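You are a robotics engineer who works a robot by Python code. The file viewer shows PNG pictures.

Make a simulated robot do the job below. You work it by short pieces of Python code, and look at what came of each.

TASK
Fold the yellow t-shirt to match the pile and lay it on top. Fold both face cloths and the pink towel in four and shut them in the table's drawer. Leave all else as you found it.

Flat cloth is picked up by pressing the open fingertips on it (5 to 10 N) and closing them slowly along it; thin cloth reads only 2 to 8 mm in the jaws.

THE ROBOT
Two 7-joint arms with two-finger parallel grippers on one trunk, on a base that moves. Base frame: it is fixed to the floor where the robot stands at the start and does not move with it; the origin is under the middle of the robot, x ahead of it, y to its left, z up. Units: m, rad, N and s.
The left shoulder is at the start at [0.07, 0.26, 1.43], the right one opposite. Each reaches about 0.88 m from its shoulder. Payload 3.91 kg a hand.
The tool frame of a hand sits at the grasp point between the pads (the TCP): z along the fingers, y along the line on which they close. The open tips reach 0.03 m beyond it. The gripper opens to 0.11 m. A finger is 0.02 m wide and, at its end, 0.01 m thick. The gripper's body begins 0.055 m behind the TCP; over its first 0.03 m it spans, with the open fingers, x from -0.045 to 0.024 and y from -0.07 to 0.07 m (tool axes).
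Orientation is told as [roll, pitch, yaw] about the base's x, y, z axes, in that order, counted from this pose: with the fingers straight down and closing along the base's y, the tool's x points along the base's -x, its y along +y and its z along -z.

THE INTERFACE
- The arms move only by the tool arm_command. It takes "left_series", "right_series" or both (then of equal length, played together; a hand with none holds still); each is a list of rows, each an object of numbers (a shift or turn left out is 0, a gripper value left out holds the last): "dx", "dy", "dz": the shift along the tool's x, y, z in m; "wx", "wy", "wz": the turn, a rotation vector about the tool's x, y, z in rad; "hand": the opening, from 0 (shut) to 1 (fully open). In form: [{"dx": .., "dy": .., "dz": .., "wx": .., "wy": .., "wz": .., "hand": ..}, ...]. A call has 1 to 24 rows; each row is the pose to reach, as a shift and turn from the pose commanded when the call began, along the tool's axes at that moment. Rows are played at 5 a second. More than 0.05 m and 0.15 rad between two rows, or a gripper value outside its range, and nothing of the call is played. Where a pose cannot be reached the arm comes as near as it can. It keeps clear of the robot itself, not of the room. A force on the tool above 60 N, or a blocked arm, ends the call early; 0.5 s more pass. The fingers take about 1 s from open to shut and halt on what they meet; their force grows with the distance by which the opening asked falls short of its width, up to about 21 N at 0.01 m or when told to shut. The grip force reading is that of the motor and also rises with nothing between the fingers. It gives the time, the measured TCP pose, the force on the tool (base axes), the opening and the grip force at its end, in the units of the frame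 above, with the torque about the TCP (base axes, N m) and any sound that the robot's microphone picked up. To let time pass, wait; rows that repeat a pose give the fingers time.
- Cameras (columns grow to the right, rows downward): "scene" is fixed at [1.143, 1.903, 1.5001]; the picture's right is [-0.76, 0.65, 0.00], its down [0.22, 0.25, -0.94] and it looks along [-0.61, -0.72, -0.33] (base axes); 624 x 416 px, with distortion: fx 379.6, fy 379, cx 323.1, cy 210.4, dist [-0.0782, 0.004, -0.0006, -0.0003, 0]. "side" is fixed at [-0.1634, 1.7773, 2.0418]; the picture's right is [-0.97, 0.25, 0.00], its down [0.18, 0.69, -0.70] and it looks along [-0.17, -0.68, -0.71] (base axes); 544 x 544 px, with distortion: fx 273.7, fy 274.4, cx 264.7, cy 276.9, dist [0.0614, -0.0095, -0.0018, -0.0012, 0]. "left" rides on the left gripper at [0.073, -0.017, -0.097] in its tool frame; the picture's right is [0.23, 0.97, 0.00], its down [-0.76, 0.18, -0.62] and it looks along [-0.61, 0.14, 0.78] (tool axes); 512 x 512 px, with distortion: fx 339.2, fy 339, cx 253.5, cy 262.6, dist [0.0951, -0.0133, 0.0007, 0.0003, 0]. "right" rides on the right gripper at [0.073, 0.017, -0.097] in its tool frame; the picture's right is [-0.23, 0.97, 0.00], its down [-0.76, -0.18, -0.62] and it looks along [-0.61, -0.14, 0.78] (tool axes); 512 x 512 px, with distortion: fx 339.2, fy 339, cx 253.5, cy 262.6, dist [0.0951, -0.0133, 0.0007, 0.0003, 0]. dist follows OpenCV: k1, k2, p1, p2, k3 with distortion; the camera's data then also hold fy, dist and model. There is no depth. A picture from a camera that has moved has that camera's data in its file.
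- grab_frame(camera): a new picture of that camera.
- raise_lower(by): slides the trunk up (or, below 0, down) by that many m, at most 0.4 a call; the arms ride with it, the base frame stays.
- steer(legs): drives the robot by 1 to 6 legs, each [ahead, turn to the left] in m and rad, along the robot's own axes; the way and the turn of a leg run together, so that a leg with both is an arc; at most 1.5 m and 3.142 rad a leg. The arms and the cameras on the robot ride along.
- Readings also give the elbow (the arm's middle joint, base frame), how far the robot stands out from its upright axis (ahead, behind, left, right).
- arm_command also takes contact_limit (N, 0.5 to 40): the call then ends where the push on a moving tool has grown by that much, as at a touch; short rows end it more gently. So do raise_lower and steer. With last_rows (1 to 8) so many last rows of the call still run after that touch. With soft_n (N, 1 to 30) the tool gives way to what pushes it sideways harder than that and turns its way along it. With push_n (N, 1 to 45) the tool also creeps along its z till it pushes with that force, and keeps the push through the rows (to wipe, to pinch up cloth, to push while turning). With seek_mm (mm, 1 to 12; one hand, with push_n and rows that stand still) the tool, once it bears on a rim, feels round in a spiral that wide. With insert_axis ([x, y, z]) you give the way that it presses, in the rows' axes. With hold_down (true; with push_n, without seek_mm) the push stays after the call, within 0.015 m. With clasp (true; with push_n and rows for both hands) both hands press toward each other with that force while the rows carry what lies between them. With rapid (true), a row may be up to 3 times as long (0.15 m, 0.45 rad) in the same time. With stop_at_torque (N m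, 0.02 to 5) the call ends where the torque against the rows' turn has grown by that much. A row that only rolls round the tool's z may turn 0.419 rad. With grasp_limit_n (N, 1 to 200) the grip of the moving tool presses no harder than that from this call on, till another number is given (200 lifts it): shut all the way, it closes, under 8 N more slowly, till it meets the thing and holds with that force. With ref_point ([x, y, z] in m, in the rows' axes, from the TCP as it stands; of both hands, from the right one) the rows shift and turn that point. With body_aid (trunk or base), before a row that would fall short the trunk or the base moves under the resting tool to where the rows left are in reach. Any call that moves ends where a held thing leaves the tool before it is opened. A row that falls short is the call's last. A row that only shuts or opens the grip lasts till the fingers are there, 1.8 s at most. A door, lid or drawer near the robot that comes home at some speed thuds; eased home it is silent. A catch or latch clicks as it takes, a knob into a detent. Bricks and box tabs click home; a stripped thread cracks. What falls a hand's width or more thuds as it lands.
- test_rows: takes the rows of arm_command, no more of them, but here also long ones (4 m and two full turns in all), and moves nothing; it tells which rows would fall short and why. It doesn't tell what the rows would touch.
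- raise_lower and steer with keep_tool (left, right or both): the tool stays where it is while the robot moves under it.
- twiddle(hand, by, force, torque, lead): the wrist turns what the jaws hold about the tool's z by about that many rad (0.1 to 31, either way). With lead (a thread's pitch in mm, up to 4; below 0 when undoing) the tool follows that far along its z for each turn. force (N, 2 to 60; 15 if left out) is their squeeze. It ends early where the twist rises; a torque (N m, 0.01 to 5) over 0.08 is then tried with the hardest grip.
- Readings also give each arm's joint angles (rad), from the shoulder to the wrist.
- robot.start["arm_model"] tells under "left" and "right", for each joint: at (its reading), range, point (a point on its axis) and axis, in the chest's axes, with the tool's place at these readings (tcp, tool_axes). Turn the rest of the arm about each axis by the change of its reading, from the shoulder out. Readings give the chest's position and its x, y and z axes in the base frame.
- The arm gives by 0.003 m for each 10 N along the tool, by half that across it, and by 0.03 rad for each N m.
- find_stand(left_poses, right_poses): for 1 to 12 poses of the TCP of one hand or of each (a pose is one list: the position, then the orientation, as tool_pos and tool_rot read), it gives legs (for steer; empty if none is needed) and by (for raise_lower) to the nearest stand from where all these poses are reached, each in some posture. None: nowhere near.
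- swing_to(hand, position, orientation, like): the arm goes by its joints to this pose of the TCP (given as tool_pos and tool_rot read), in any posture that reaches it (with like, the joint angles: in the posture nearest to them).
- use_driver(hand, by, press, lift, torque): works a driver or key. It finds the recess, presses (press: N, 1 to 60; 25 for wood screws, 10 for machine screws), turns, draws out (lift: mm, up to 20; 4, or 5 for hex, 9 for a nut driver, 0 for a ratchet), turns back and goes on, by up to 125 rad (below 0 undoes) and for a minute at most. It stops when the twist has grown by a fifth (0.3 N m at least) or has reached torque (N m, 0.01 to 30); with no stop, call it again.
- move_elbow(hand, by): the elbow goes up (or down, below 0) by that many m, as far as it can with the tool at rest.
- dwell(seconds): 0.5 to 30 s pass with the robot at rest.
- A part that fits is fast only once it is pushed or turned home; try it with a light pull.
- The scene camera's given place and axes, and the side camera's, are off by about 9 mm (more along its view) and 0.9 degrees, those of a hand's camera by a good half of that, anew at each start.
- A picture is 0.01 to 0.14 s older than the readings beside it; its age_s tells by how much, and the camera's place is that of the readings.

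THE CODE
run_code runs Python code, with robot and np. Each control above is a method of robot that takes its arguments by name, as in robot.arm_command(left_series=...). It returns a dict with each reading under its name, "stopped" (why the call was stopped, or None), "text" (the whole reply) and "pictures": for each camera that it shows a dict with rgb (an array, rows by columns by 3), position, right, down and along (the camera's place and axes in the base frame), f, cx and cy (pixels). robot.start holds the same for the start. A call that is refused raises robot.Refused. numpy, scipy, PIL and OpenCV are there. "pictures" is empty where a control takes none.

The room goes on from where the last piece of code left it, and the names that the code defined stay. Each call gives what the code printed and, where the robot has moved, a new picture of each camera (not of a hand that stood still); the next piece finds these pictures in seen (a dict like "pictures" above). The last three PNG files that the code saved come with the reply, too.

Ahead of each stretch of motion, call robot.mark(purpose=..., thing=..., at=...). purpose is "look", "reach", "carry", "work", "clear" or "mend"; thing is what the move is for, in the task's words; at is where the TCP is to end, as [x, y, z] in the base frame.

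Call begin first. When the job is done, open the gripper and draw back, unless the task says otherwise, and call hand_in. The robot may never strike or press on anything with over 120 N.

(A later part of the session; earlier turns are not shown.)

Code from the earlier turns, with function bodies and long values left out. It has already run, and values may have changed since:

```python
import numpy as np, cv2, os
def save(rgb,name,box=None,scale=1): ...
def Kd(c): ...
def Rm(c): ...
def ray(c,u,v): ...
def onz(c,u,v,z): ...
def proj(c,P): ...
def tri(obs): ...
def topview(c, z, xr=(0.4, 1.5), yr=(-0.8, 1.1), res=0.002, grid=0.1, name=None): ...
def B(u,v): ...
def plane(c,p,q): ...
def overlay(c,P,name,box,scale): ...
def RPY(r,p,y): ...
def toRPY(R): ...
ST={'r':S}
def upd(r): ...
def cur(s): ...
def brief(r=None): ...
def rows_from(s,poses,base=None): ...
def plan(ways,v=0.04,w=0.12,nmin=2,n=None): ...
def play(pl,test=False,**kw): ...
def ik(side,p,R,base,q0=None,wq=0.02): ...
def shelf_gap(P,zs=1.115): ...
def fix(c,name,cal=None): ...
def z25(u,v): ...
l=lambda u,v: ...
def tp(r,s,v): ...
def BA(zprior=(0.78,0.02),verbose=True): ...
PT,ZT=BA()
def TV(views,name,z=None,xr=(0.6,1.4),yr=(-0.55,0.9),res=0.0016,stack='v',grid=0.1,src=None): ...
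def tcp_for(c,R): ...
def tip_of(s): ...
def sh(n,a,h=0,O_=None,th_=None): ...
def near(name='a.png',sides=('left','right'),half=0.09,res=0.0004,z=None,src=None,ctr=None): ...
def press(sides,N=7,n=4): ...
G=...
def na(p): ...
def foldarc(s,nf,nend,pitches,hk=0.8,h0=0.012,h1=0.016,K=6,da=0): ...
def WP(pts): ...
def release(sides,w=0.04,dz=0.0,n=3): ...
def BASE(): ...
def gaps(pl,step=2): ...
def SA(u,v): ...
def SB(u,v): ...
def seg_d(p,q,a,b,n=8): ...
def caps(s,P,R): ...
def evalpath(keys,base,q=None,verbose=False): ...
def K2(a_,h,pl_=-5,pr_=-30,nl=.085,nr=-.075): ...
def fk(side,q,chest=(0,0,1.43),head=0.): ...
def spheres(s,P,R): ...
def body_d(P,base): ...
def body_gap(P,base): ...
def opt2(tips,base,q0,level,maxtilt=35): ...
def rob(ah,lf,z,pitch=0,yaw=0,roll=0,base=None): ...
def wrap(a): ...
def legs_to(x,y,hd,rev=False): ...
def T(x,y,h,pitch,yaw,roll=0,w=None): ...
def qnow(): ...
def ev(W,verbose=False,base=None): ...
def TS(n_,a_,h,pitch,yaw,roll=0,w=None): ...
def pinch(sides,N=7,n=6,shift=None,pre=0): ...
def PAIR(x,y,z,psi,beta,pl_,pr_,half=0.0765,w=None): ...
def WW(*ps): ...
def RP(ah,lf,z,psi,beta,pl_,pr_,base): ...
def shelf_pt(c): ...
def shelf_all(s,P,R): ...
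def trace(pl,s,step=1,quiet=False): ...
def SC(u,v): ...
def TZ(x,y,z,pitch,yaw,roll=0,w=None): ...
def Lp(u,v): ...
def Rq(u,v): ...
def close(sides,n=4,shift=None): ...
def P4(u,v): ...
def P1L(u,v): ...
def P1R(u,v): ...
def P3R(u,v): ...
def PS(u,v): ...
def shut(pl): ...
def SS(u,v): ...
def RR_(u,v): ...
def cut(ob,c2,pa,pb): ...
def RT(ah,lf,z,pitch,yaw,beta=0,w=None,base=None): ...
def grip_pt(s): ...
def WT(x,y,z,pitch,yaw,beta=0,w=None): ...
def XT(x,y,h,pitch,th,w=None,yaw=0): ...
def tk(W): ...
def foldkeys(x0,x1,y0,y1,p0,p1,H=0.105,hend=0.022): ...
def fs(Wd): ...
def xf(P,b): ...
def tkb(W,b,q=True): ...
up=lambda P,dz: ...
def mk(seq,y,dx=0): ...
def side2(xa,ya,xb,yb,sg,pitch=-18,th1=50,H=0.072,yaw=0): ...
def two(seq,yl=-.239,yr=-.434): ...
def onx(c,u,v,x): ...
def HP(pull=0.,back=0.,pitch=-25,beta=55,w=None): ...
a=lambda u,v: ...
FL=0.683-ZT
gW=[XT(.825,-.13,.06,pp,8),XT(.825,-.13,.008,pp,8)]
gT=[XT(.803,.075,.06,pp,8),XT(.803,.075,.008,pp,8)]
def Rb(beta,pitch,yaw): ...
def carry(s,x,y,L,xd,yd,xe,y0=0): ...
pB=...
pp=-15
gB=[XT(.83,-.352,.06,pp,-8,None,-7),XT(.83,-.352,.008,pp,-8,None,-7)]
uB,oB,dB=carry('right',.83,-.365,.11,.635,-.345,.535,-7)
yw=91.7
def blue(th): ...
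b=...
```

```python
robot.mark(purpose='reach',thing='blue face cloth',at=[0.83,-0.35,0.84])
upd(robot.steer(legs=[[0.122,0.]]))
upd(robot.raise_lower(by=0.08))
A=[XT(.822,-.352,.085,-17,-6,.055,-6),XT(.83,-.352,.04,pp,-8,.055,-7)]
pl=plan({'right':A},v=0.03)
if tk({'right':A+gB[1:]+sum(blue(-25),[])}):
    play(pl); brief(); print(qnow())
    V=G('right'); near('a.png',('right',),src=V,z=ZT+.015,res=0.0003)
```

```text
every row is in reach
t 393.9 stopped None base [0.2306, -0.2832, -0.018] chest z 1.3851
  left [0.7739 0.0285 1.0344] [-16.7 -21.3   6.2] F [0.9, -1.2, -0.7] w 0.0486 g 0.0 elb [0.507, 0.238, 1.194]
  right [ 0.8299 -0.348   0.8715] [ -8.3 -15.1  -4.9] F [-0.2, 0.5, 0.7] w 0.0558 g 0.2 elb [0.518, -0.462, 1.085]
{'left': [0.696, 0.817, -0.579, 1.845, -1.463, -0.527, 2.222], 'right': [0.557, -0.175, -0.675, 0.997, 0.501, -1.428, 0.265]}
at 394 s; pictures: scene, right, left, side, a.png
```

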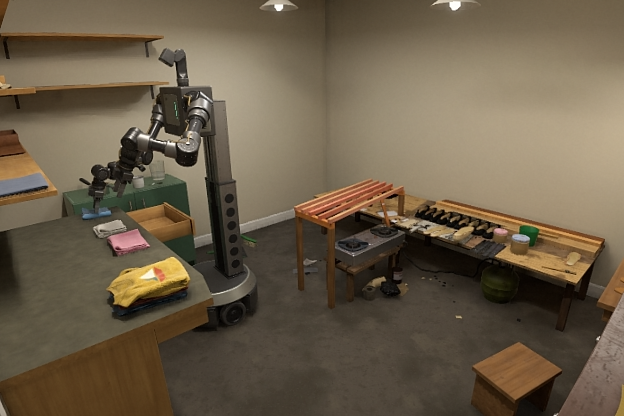

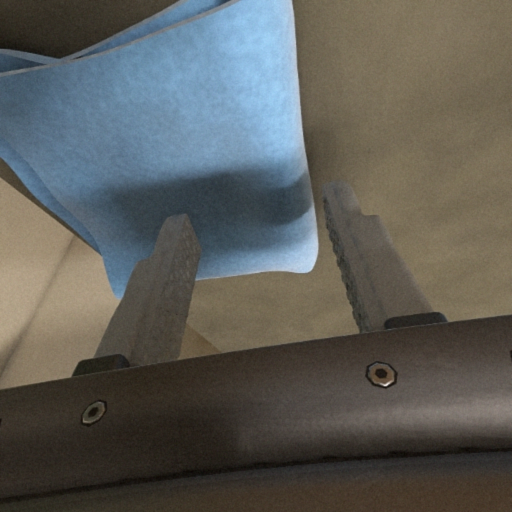

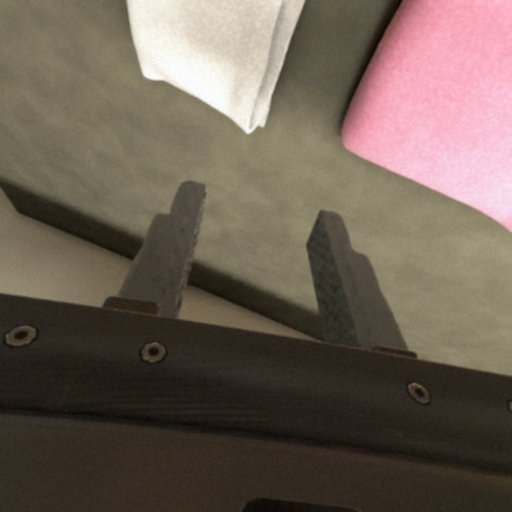

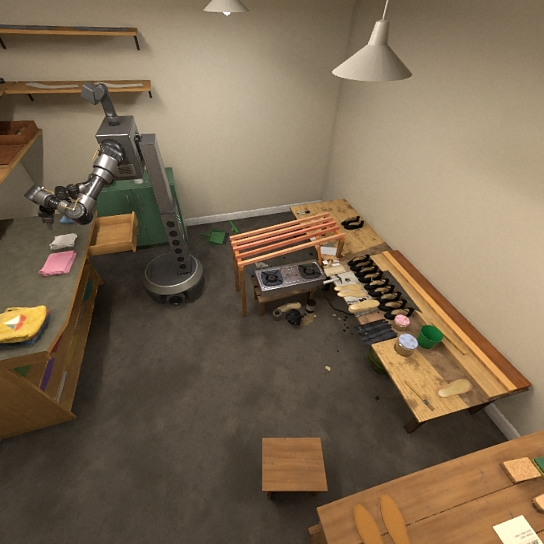

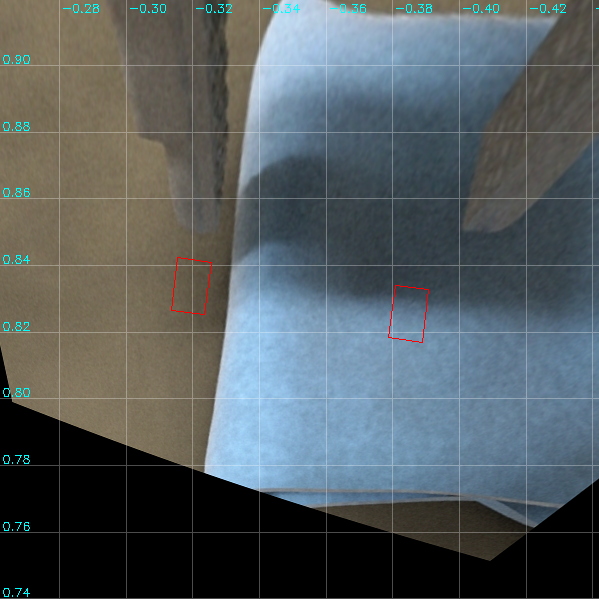

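```python
play(plan({'right':[XT(.831,-.3515,.012,pp,-8,.05,-7)]},v=0.015,n=3))
press(['right'],N=6,n=4)
pinch(['right'],N=6,n=5,shift={'right':[0,-0.008,0]})
```

```text
press: None [('right', array([ 0.8309, -0.3517,  0.8098]), [-0.2, 0.9, 2.2])]
pinch: None [('right', array([ 0.8313, -0.3591,  0.8115]), [-1.0, 1.1, 5.7], 0.0139, 18.7)]
at 398 s; pictures: scene, right, side
```

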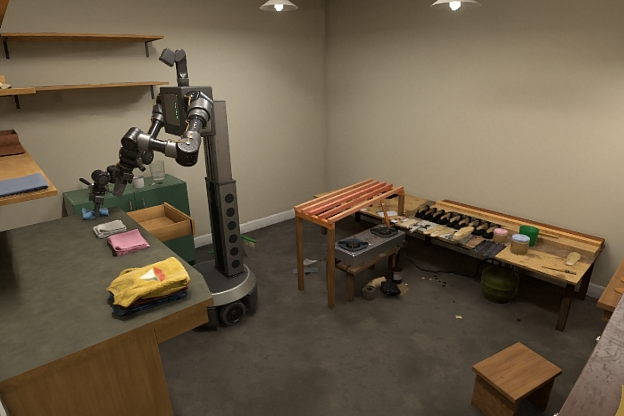

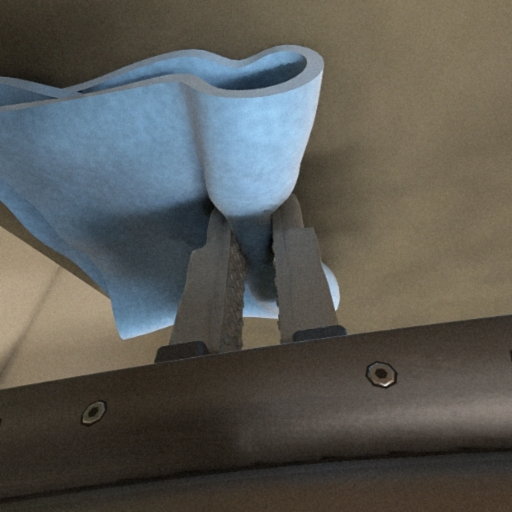

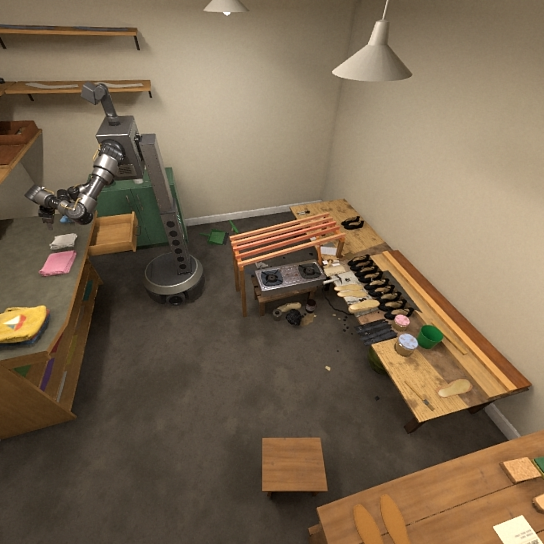

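```python
u=[XT(.831,-.372,.05,pp,-10,None,-7),XT(.825,-.385,.095,pp,-14,None,-7),XT(.795,-.385,.14,pp,-24,None,8)]
o=[XT(.715,-.36,.14,pp,-26,None,55),XT(.635,-.345,.10,pp,-26,None,yw),XT(.625,-.345,FL+.155,pp,-22,None,yw)]
d=[XT(.60,-.346,FL+.08,pp,-15,None,yw),XT(.55,-.348,FL+.015,pp,-12,None,yw),XT(.632,-.345,FL+.012,pp,-16,None,yw)]
pl=shut(plan({'right':u+o},v=0.03))
if tk({'right':u+o+d}) and 'every row' in play(pl,test=True)['text']:
    robot.mark(purpose='carry',thing='blue face cloth',at=[float(v) for v in d[-1][0]])
    play(pl); brief(); print(qnow())
    V=G(); save(V['side']['rgb'],'a.png',box=(60,180,160,280),scale=8);save(V['scene']['rgb'],'b.png',box=(100,160,220,260),scale=8)
```

```text
every row is in reach
every row is in reach
t 403.2 stopped None base [0.2306, -0.2832, -0.018] chest z 1.3857
  left [0.7742 0.0279 1.0347] [-16.6 -21.3   6.1] F [1.1, -1.2, -0.7] w 0.0486 g 0.1 elb [0.507, 0.238, 1.194]
  right [ 0.6144 -0.3473  0.8641] [-22.7 -14.1  97.3] F [0.0, 0.7, 0.1] w 0.0125 g 16.2 elb [0.252, -0.496, 1.012]
{'left': [0.695, 0.817, -0.579, 1.845, -1.461, -0.529, 2.22], 'right': [-0.209, -0.094, -0.374, 1.906, 0.024, -1.304, -1.375]}
at 404 s; pictures: scene, right, side, a.png, b.png
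```

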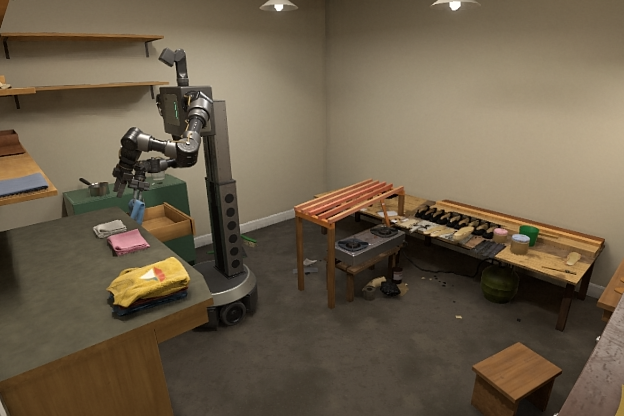

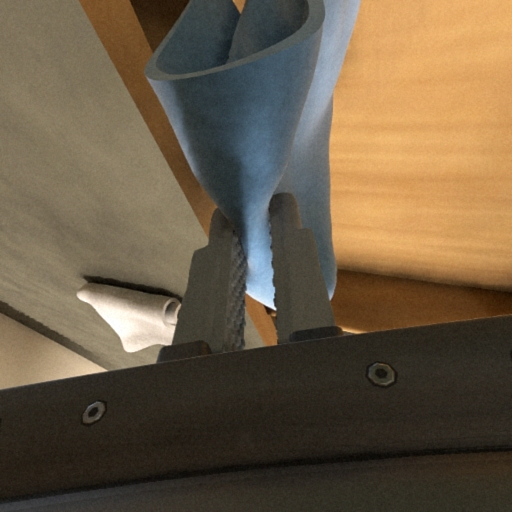

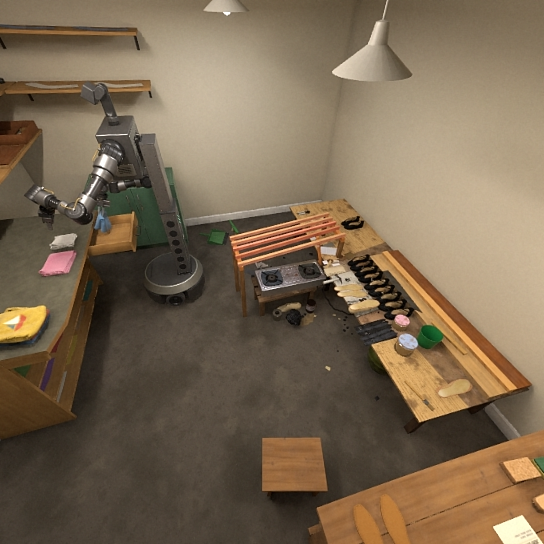

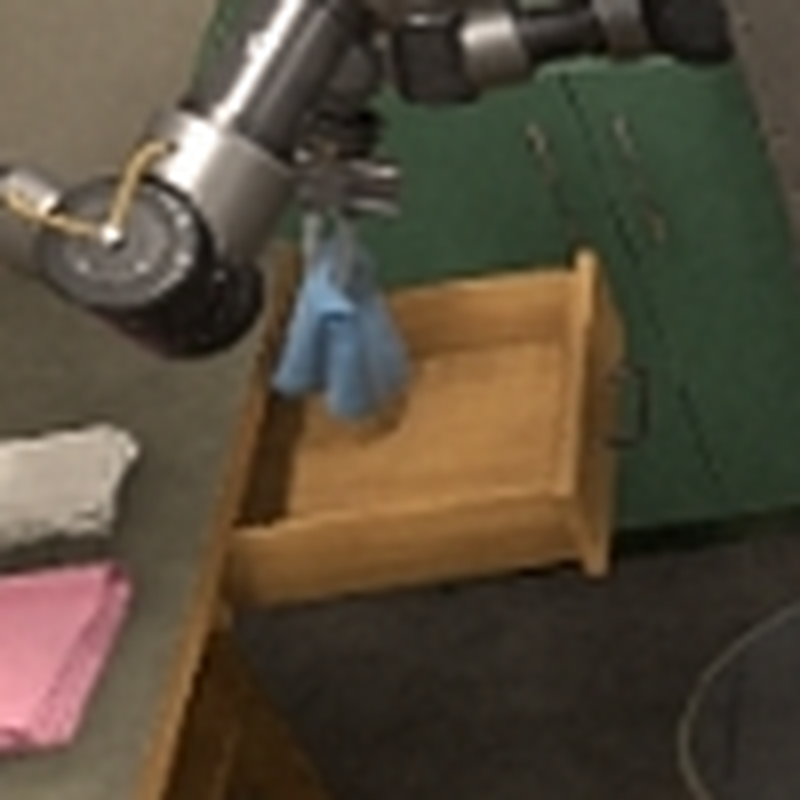

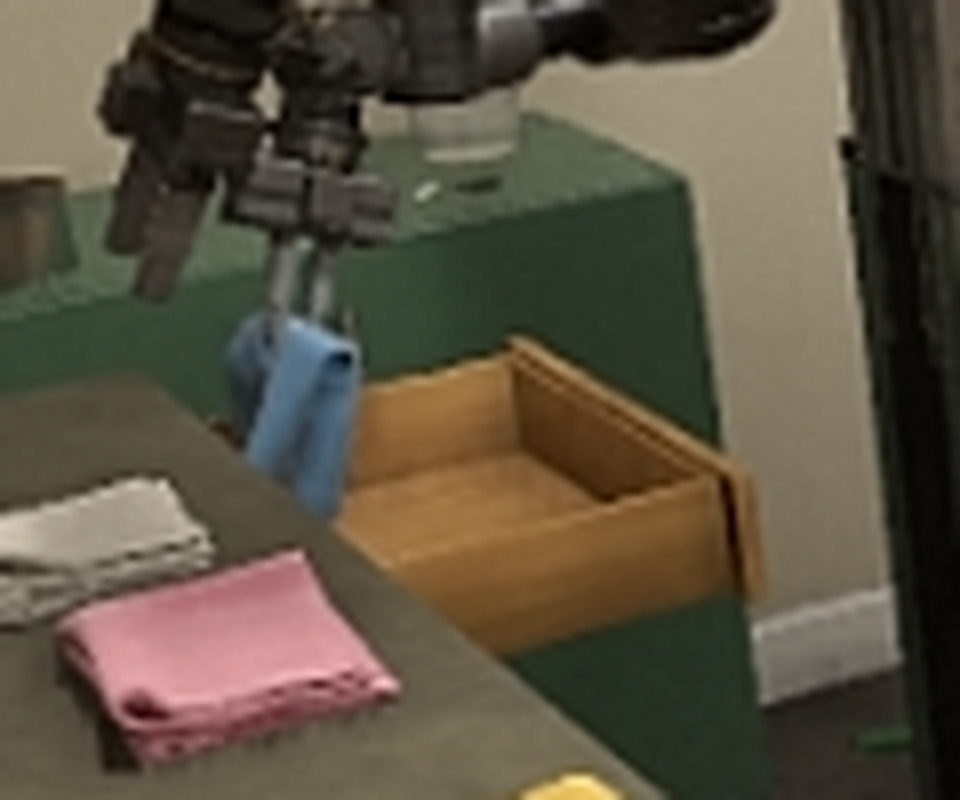

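```python
d=[XT(.638,-.343,FL+.135,pp,-37,None,yw),XT(.622,-.343,FL+.10,pp,-35,None,yw),XT(.585,-.344,FL+.058,pp,-27,None,yw),XT(.555,-.345,FL+.022,pp,-19,None,yw)]
pl=shut(plan({'right':d},v=0.02))
if 'every row' in play(pl,test=True)['text']:
    play(pl); brief(); print(qnow())
    V=G(); save(V['side']['rgb'],'a.png',box=(60,180,160,280),scale=8);save(V['scene']['rgb'],'b.png',box=(100,160,220,260),scale=8)
```

```text
every row is in reach
t 407.7 stopped None base [0.2306, -0.2832, -0.018] chest z 1.3847
  left [0.7738 0.0286 1.0344] [-16.7 -21.3   6.2] F [0.9, -1.1, -0.9] w 0.0486 g 0.0 elb [0.507, 0.238, 1.193]
  right [ 0.544  -0.3451  0.7349] [-19.9 -14.   96.9] F [0.4, 0.5, 1.7] w 0.0124 g 15.5 elb [0.223, -0.526, 1.014]
{'left': [0.696, 0.817, -0.579, 1.845, -1.463, -0.527, 2.222], 'right': [-0.283, -0.005, -0.447, 1.576, -0.007, -0.92, -1.253]}
at 408 s; pictures: scene, right, side, a.png, b.png
```

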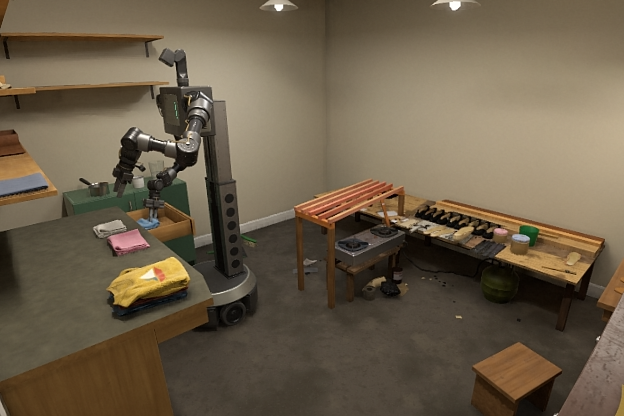

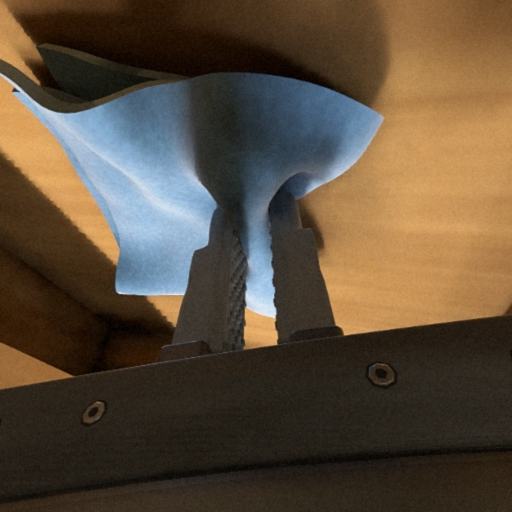

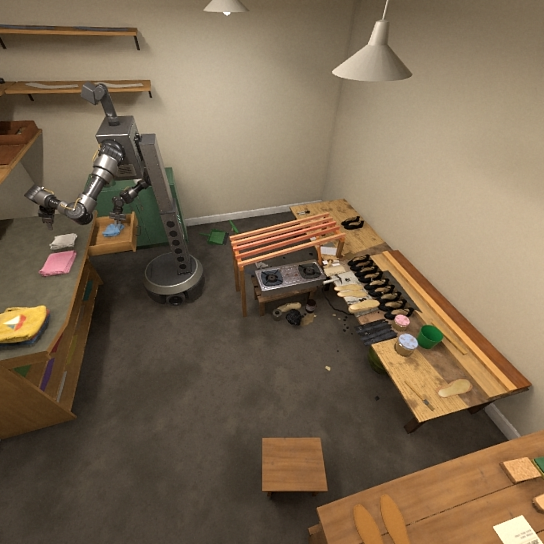

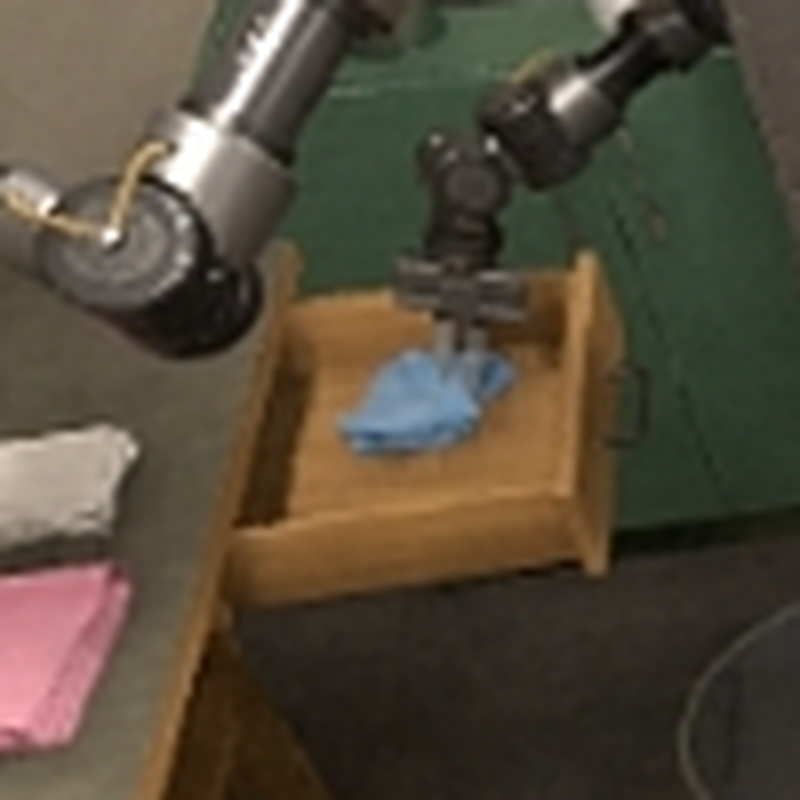

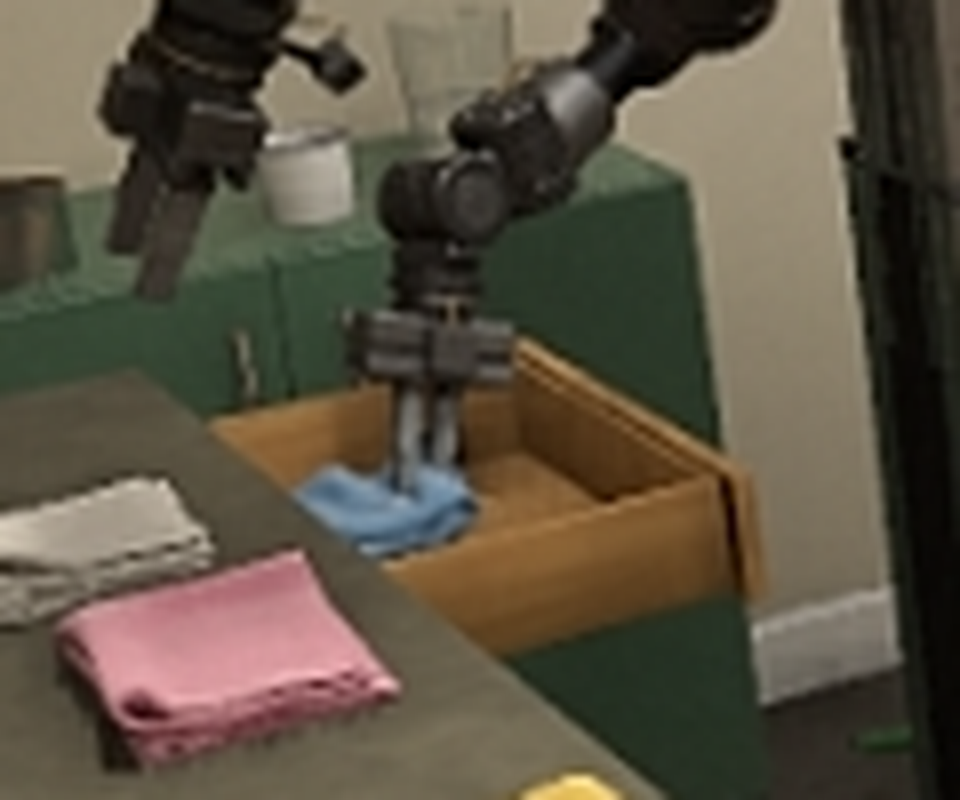

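```python
TV(['right','side'],'a.png',z=0.683+.012,xr=(0.42,0.78),yr=(-0.5,-0.15),res=0.0006,src=V,grid=0.05,stack='h')
save(V['right']['rgb'],'b.png',box=(0,0,420,350),scale=3)
```

```text
at 408 s; pictures: a.png, b.png
```

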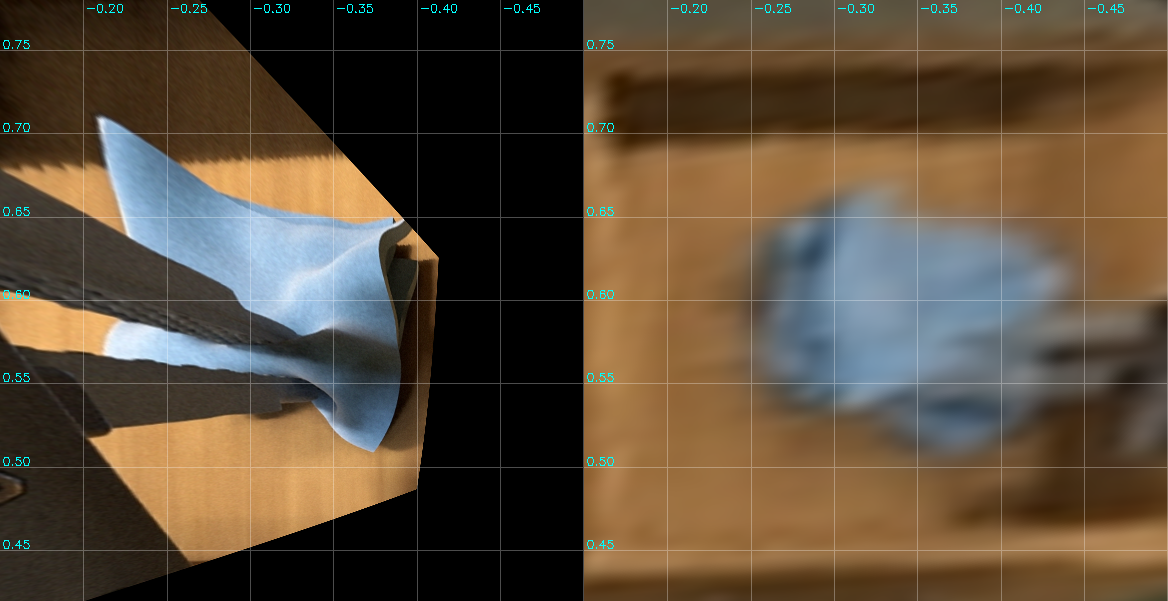

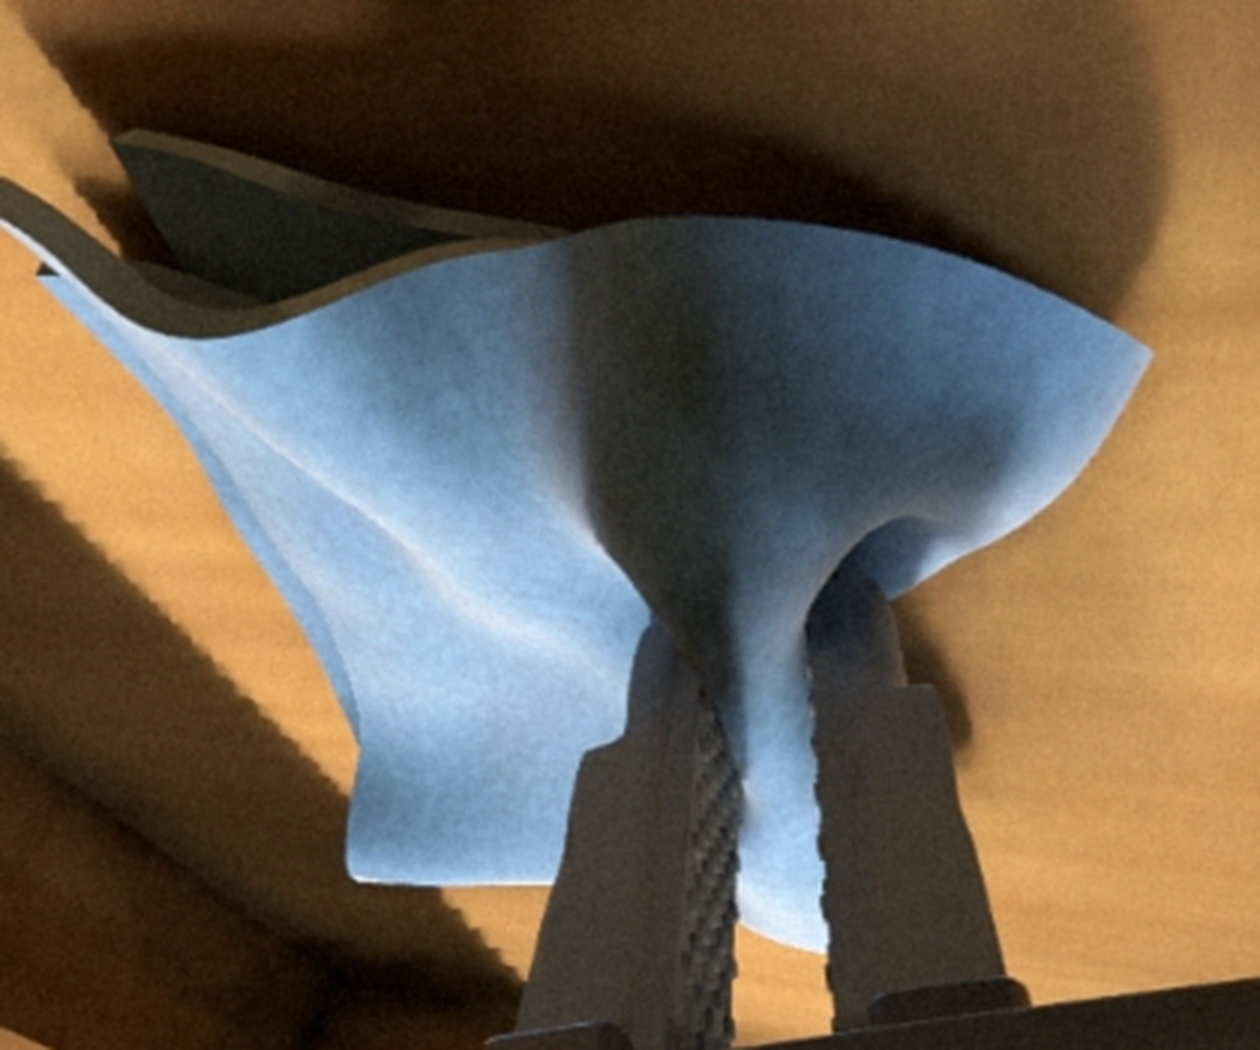

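```python
cR=fix(V['right'],'right')
print('back corner',onz(cR,108,322,0.683).round(3),'back wall foot',onz(cR,20,262,0.683).round(3),'left wall foot',onz(cR,170,330,0.683).round(3))
c0=onz(cR,38,47,0.687);print('lower corner',c0.round(3))
pl=shut(plan({'right':[XT(.56,-.3455,FL+.017,pp,-20,None,yw),XT(.59,-.3455,FL+.017,pp,-24,None,yw)]},v=0.008,n=7))
robot.mark(purpose='carry',thing='blue face cloth',at=[0.63,-0.345,0.725])
play(pl,push_n=4); brief(); print(tip_of('right'))
V=G(); TV(['right','side'],'a.png',z=0.683+.004,xr=(0.42,0.82),yr=(-0.5,-0.15),res=0.0006,src=V,grid=0.05,stack='h')
```

```text
back corner [ 0.804 -0.09   0.683] back wall foot [ 0.821 -0.217  0.683] left wall foot [ 0.71  -0.104  0.683]
lower corner [ 0.632 -0.397  0.687]
  miss right 0.0063 0.009
t 409.6 stopped None base [0.2306, -0.2832, -0.018] chest z 1.3846
  left [0.7737 0.0285 1.0345] [-16.7 -21.3   6.1] F [0.9, -1.0, -0.8] w 0.0486 g 0.0 elb [0.507, 0.238, 1.193]
  right [ 0.5751 -0.3478  0.7339] [-24.3 -13.7  98.1] F [-0.7, 0.7, 1.6] w 0.0123 g 15.6 elb [0.242, -0.529, 1.01]
[ 0.58750234 -0.34734961  0.70543987]
at 410 s; pictures: scene, right, side, a.png
```

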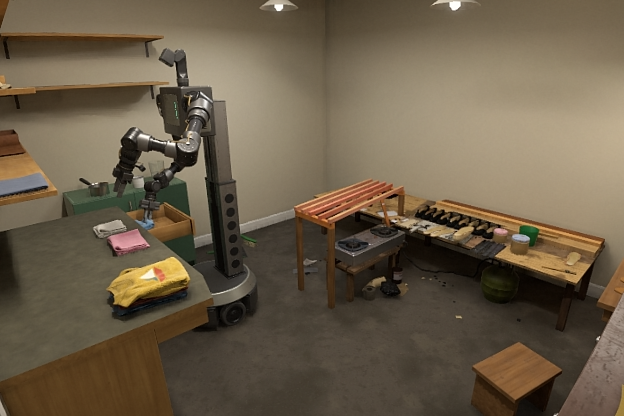

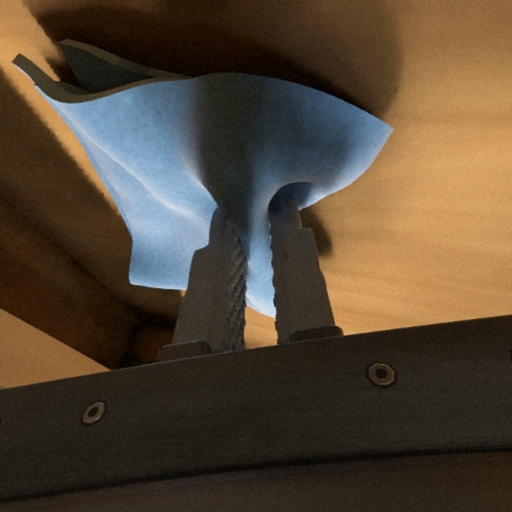

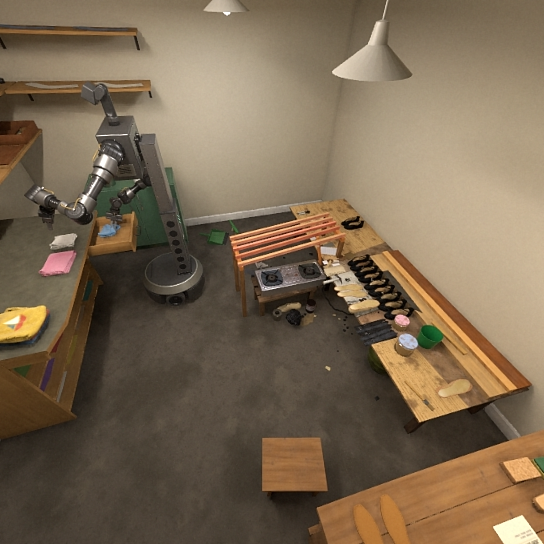

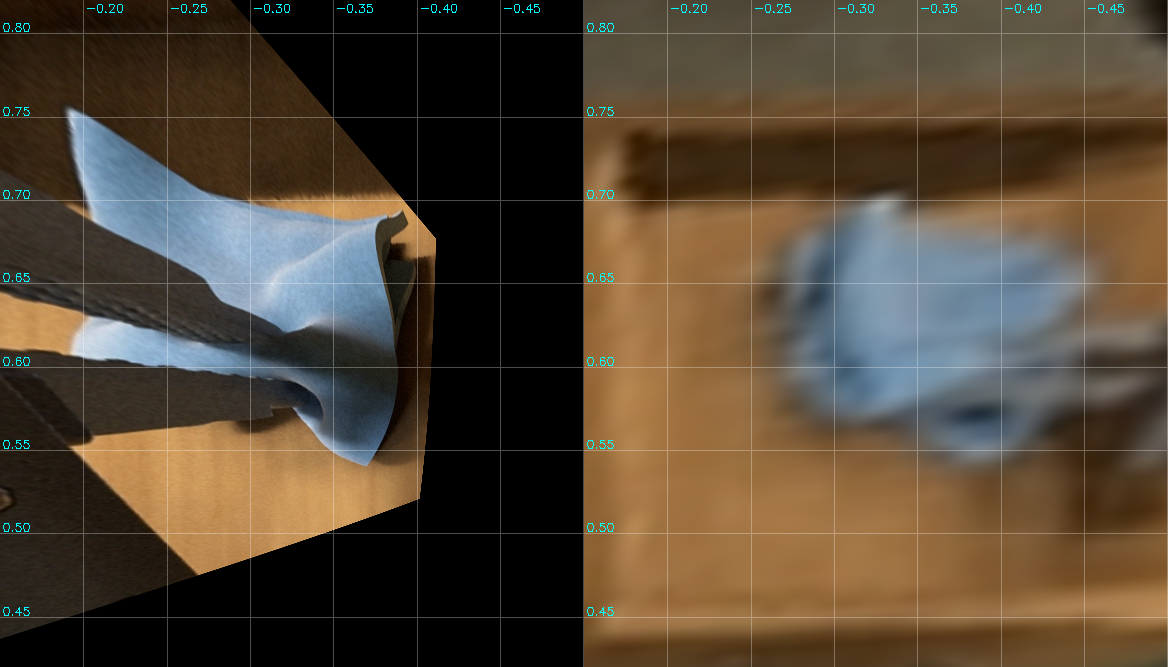

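```python
pl=shut(plan({'right':[XT(.652,-.349,FL+.022,pp,-34,None,yw)]},v=0.012,n=8))
OB=[XT(.648,-.349,FL+.032,pp,-34,.04,yw),XT(.615,-.352,FL+.08,pp,-34,.04,yw),XT(.59,-.42,FL+.16,pp,-32,.04,yw),XT(.58,-.55,FL+.18,pp,-35,.03,yw)]
ok=tk({'right':[pl['right'][-1]]+OB})
if ok:
    play(pl,push_n=3.5); print(tip_of('right'),ST['r']['right_contact_force'])
    robot.mark(purpose='clear',thing='blue face cloth',at=[float(v) for v in OB[2][0]])
    release(['right'],w=0.04,dz=0.008,n=4)
    play(plan({'right':OB[1:3]},v=0.03)); brief(); print(qnow())
    V=G(); TV(['right','side'],'a.png',z=0.683+.012,xr=(0.42,0.82),yr=(-0.5,-0.15),res=0.0006,src=V,grid=0.05,stack='h')
```

```text
every row is in reach
  miss right 0.005 0.007
[ 0.64979709 -0.35066011  0.70915719] [-0.3, 0.7, 0.7]
t 414.9 stopped None base [0.2306, -0.2832, -0.018] chest z 1.3854
  left [0.7738 0.0284 1.0344] [-16.7 -21.3   6.1] F [0.7, -1.2, -0.6] w 0.0486 g 0.0 elb [0.507, 0.238, 1.194]
  right [ 0.5728 -0.4215  0.8691] [-32.9 -12.9  99.6] F [0.1, 1.0, 0.4] w 0.0402 g 0.1 elb [0.195, -0.603, 1.026]
{'left': [0.695, 0.817, -0.579, 1.845, -1.461, -0.529, 2.22], 'right': [-0.363, 0.19, -0.346, 2.075, -0.216, -1.049, -1.059]}
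at 415 s; pictures: scene, right, side, a.png
```

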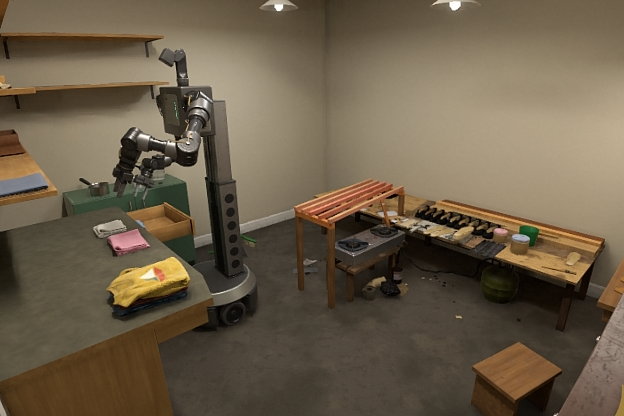

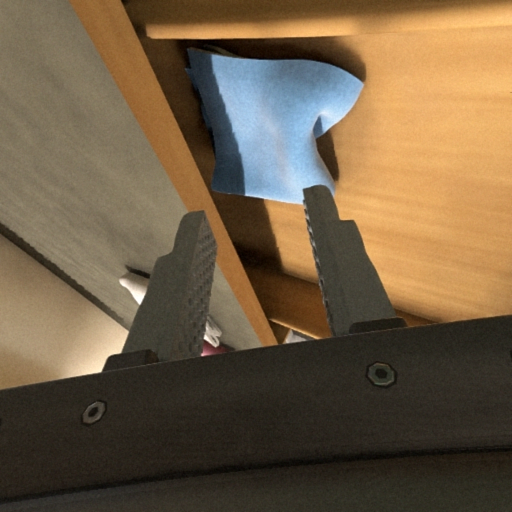

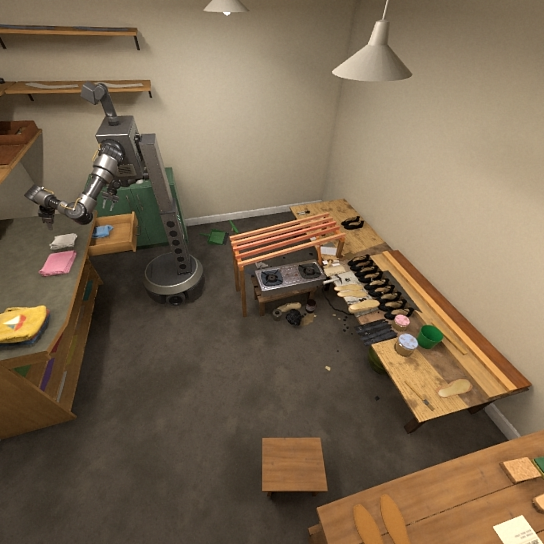

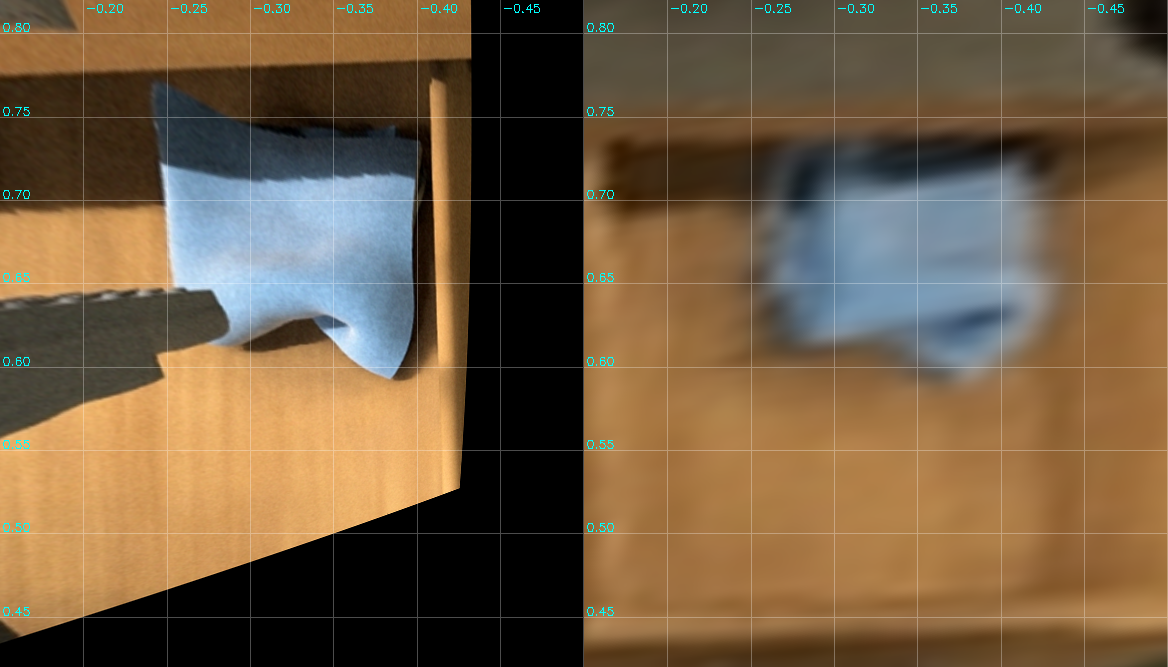

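```python
save(V['right']['rgb'],'a.png',box=(160,20,400,230),scale=5)
save(V['side']['rgb'],'b.png',box=(85,210,135,255),scale=18)
save(V['scene']['rgb'],'c.png',box=(120,200,170,240),scale=18)
```

```text
at 415 s; pictures: a.png, b.png, c.png
```

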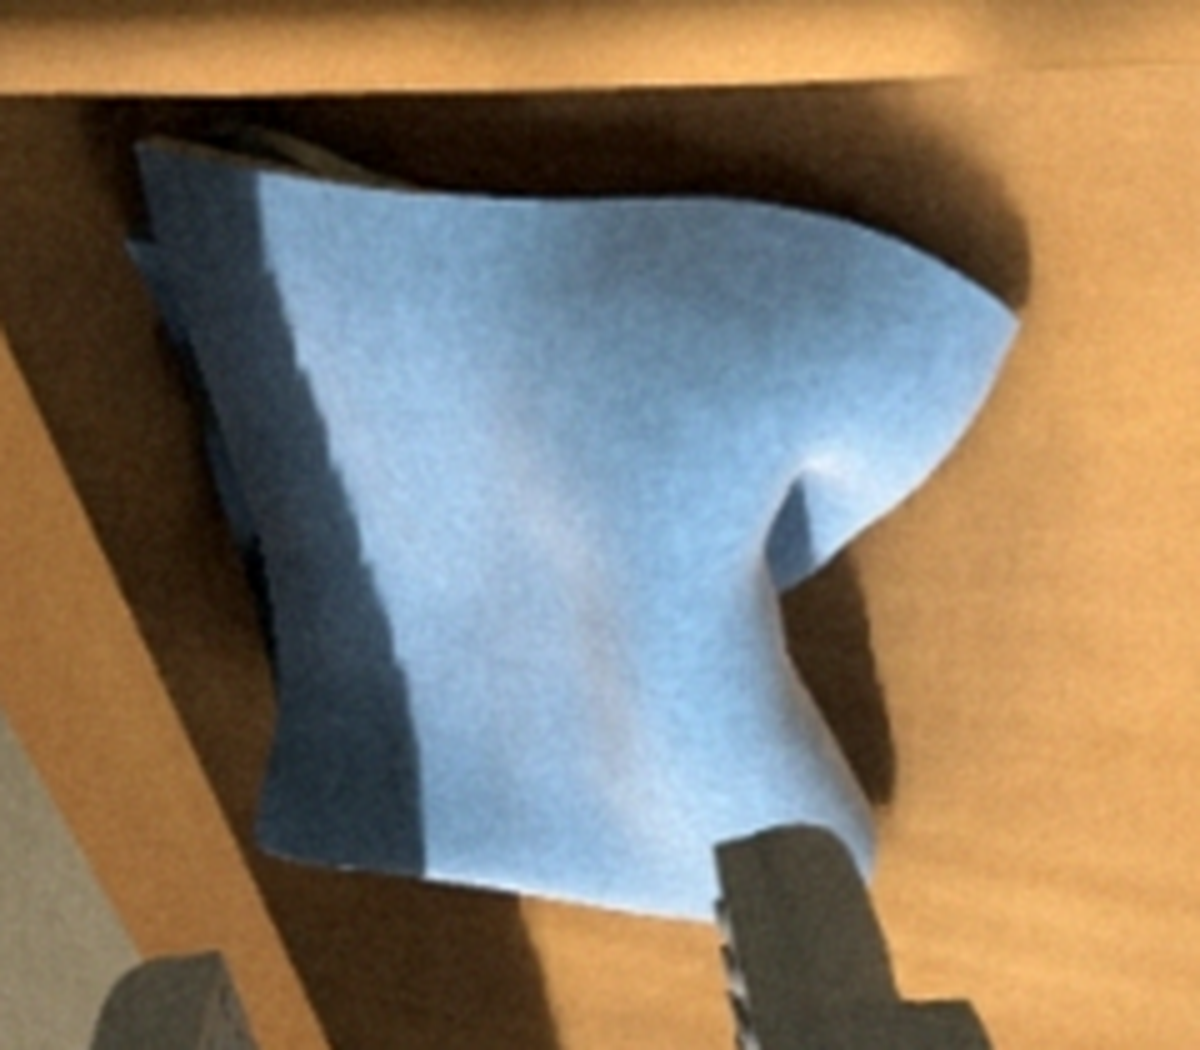

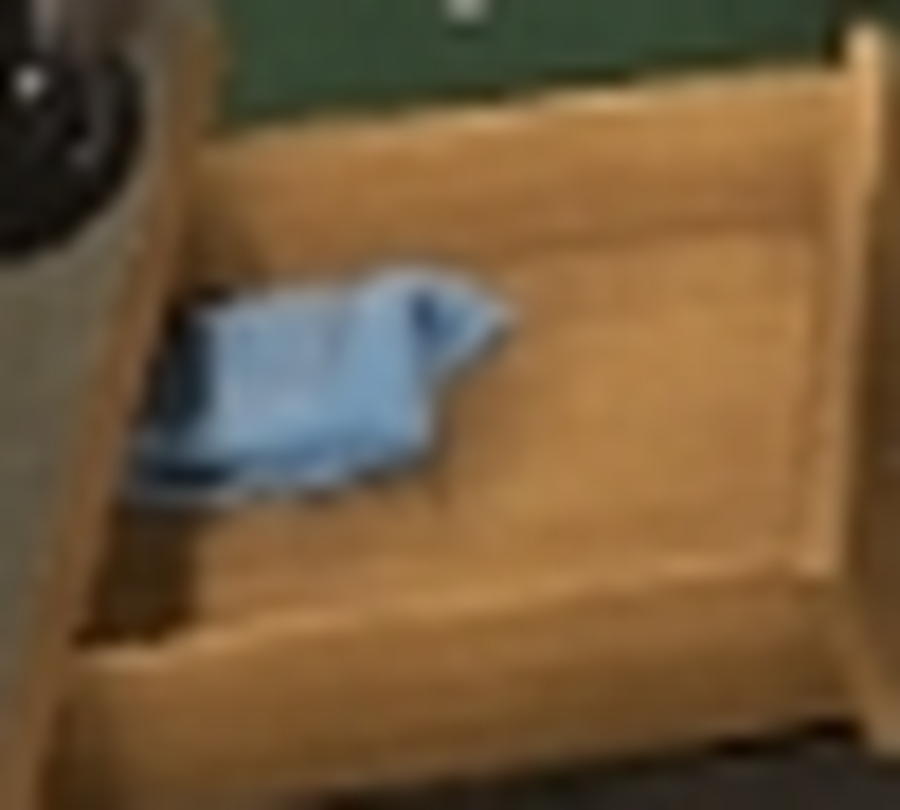

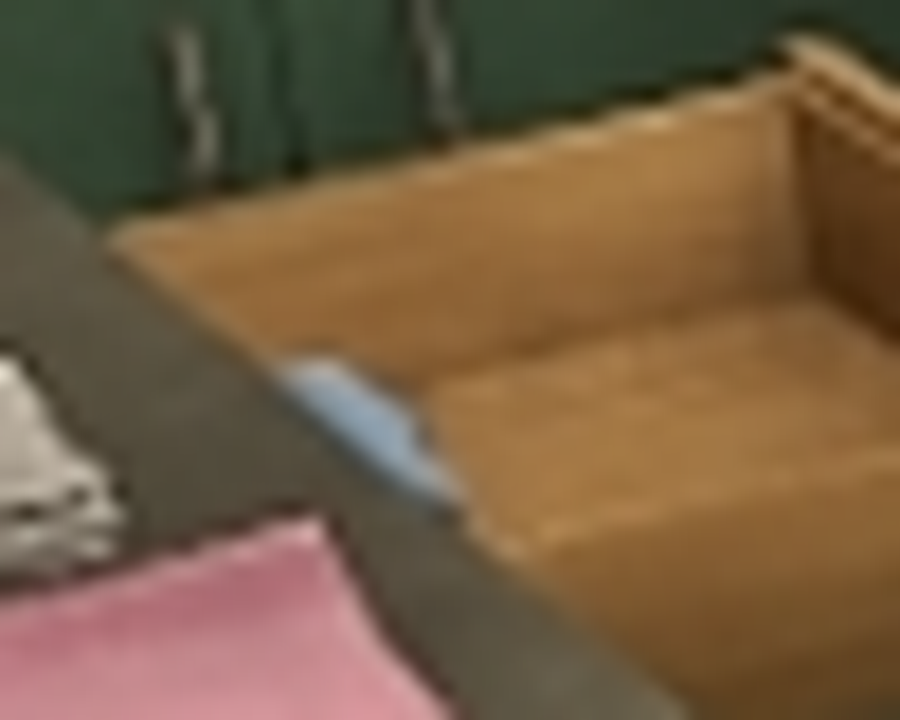

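```python
cR=fix(V['right'],'right');cS=fix(V['side'],'side')
a=lambda u,v:(cR,160+u/5-.4,20+v/5-.4); b=lambda u,v:(cS,85+u/18-.47,210+v/18-.47)
for n,A_,B_ in (('dent apex',(808,468),(418,285)),('spine corner',(1018,322),(515,318)),('left spine',(875,860),(432,445)),('upper left free',(262,848),(140,432))):
    p,e=tri([a(*A_),b(*B_)]);print(n,p.round(3),'h',round(p[2]-.683,3),e)
```

```text
dent apex [ 0.617 -0.374  0.717] h 0.034 [0.0037, 0.0037]
spine corner [ 0.593 -0.382  0.692] h 0.009 [0.0011, 0.0011]
left spine [ 0.612 -0.282  0.695] h 0.012 [0.0001, 0.0001]
upper left free [ 0.726 -0.284  0.724] h 0.041 [0.0087, 0.0087]
at 415 s; pictures: none, as the robot has not moved
```

```python
ywl=-88.3
A=[XT(.81,-.10,.11,-17,2,.052,2),XT(.824,-.135,.04,pp,8,.052,3)]
PK=[XT(.58,-.50,FL+.175,pp,-33,.035,yw),XT(.56,-.55,FL+.185,pp,-30,.03,yw)]
uW=[XT(.824,-.135,.01,pp,8,None,3),XT(.824,-.113,.05,pp,10,None,3),XT(.82,-.10,.095,pp,12,None,3),XT(.79,-.105,.14,pp,15,None,-12)]
oW=[XT(.70,-.22,.14,pp,18,None,-55),XT(.615,-.335,.08,pp,20,None,ywl),XT(.60,-.345,FL+.15,pp,22,None,ywl)]
dW=[XT(.59,-.345,FL+.122,pp,22,None,ywl),XT(.545,-.346,FL+.085,pp,16,None,ywl),XT(.50,-.347,FL+.05,pp,8,None,ywl),XT(.47,-.348,FL+.024,pp,2,None,ywl)]
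ok=tk({'left':A+uW+oW+dW,'right':PK})
print(ev({'left':A+uW+oW+dW,'right':PK+[PK[-1]]*11}))
pl=plan({'left':A,'right':PK},v=0.03)
if ok and 'every row' in play(pl,test=True)['text']:
    robot.mark(purpose='reach',thing='white face cloth',at=[float(v) for v in uW[0][0]])
    play(pl); brief(); print(qnow())
    V=G('left'); near('a.png',('left',),src=V,z=ZT+.015,res=0.0003)
```

```text
every row is in reach
{'err': 0.0, 'arms': 0.155, 'body': 0.021, 'shelf': 0.25, 'q6': -0.958, 'q4': 0.963}
every row is in reach
t 417.8 stopped None base [0.2306, -0.2832, -0.018] chest z 1.3848
  left [ 0.824  -0.1391  0.871 ] [  8.4 -14.8   0.8] F [-0.4, -1.0, -0.5] w 0.0516 g 0.0 elb [0.64, 0.016, 1.203]
  right [ 0.544  -0.5499  0.8954] [-31.1 -13.   99.3] F [-0.1, 0.8, 0.5] w 0.0312 g 0.1 elb [0.198, -0.747, 1.081]
{'left': [1.065, 0.199, -1.534, 1.061, -1.169, -0.681, 2.365], 'right': [-0.414, 0.583, -0.115, 2.206, -0.768, -0.852, -0.374]}
at 418 s; pictures: scene, right, left, side, a.png
```

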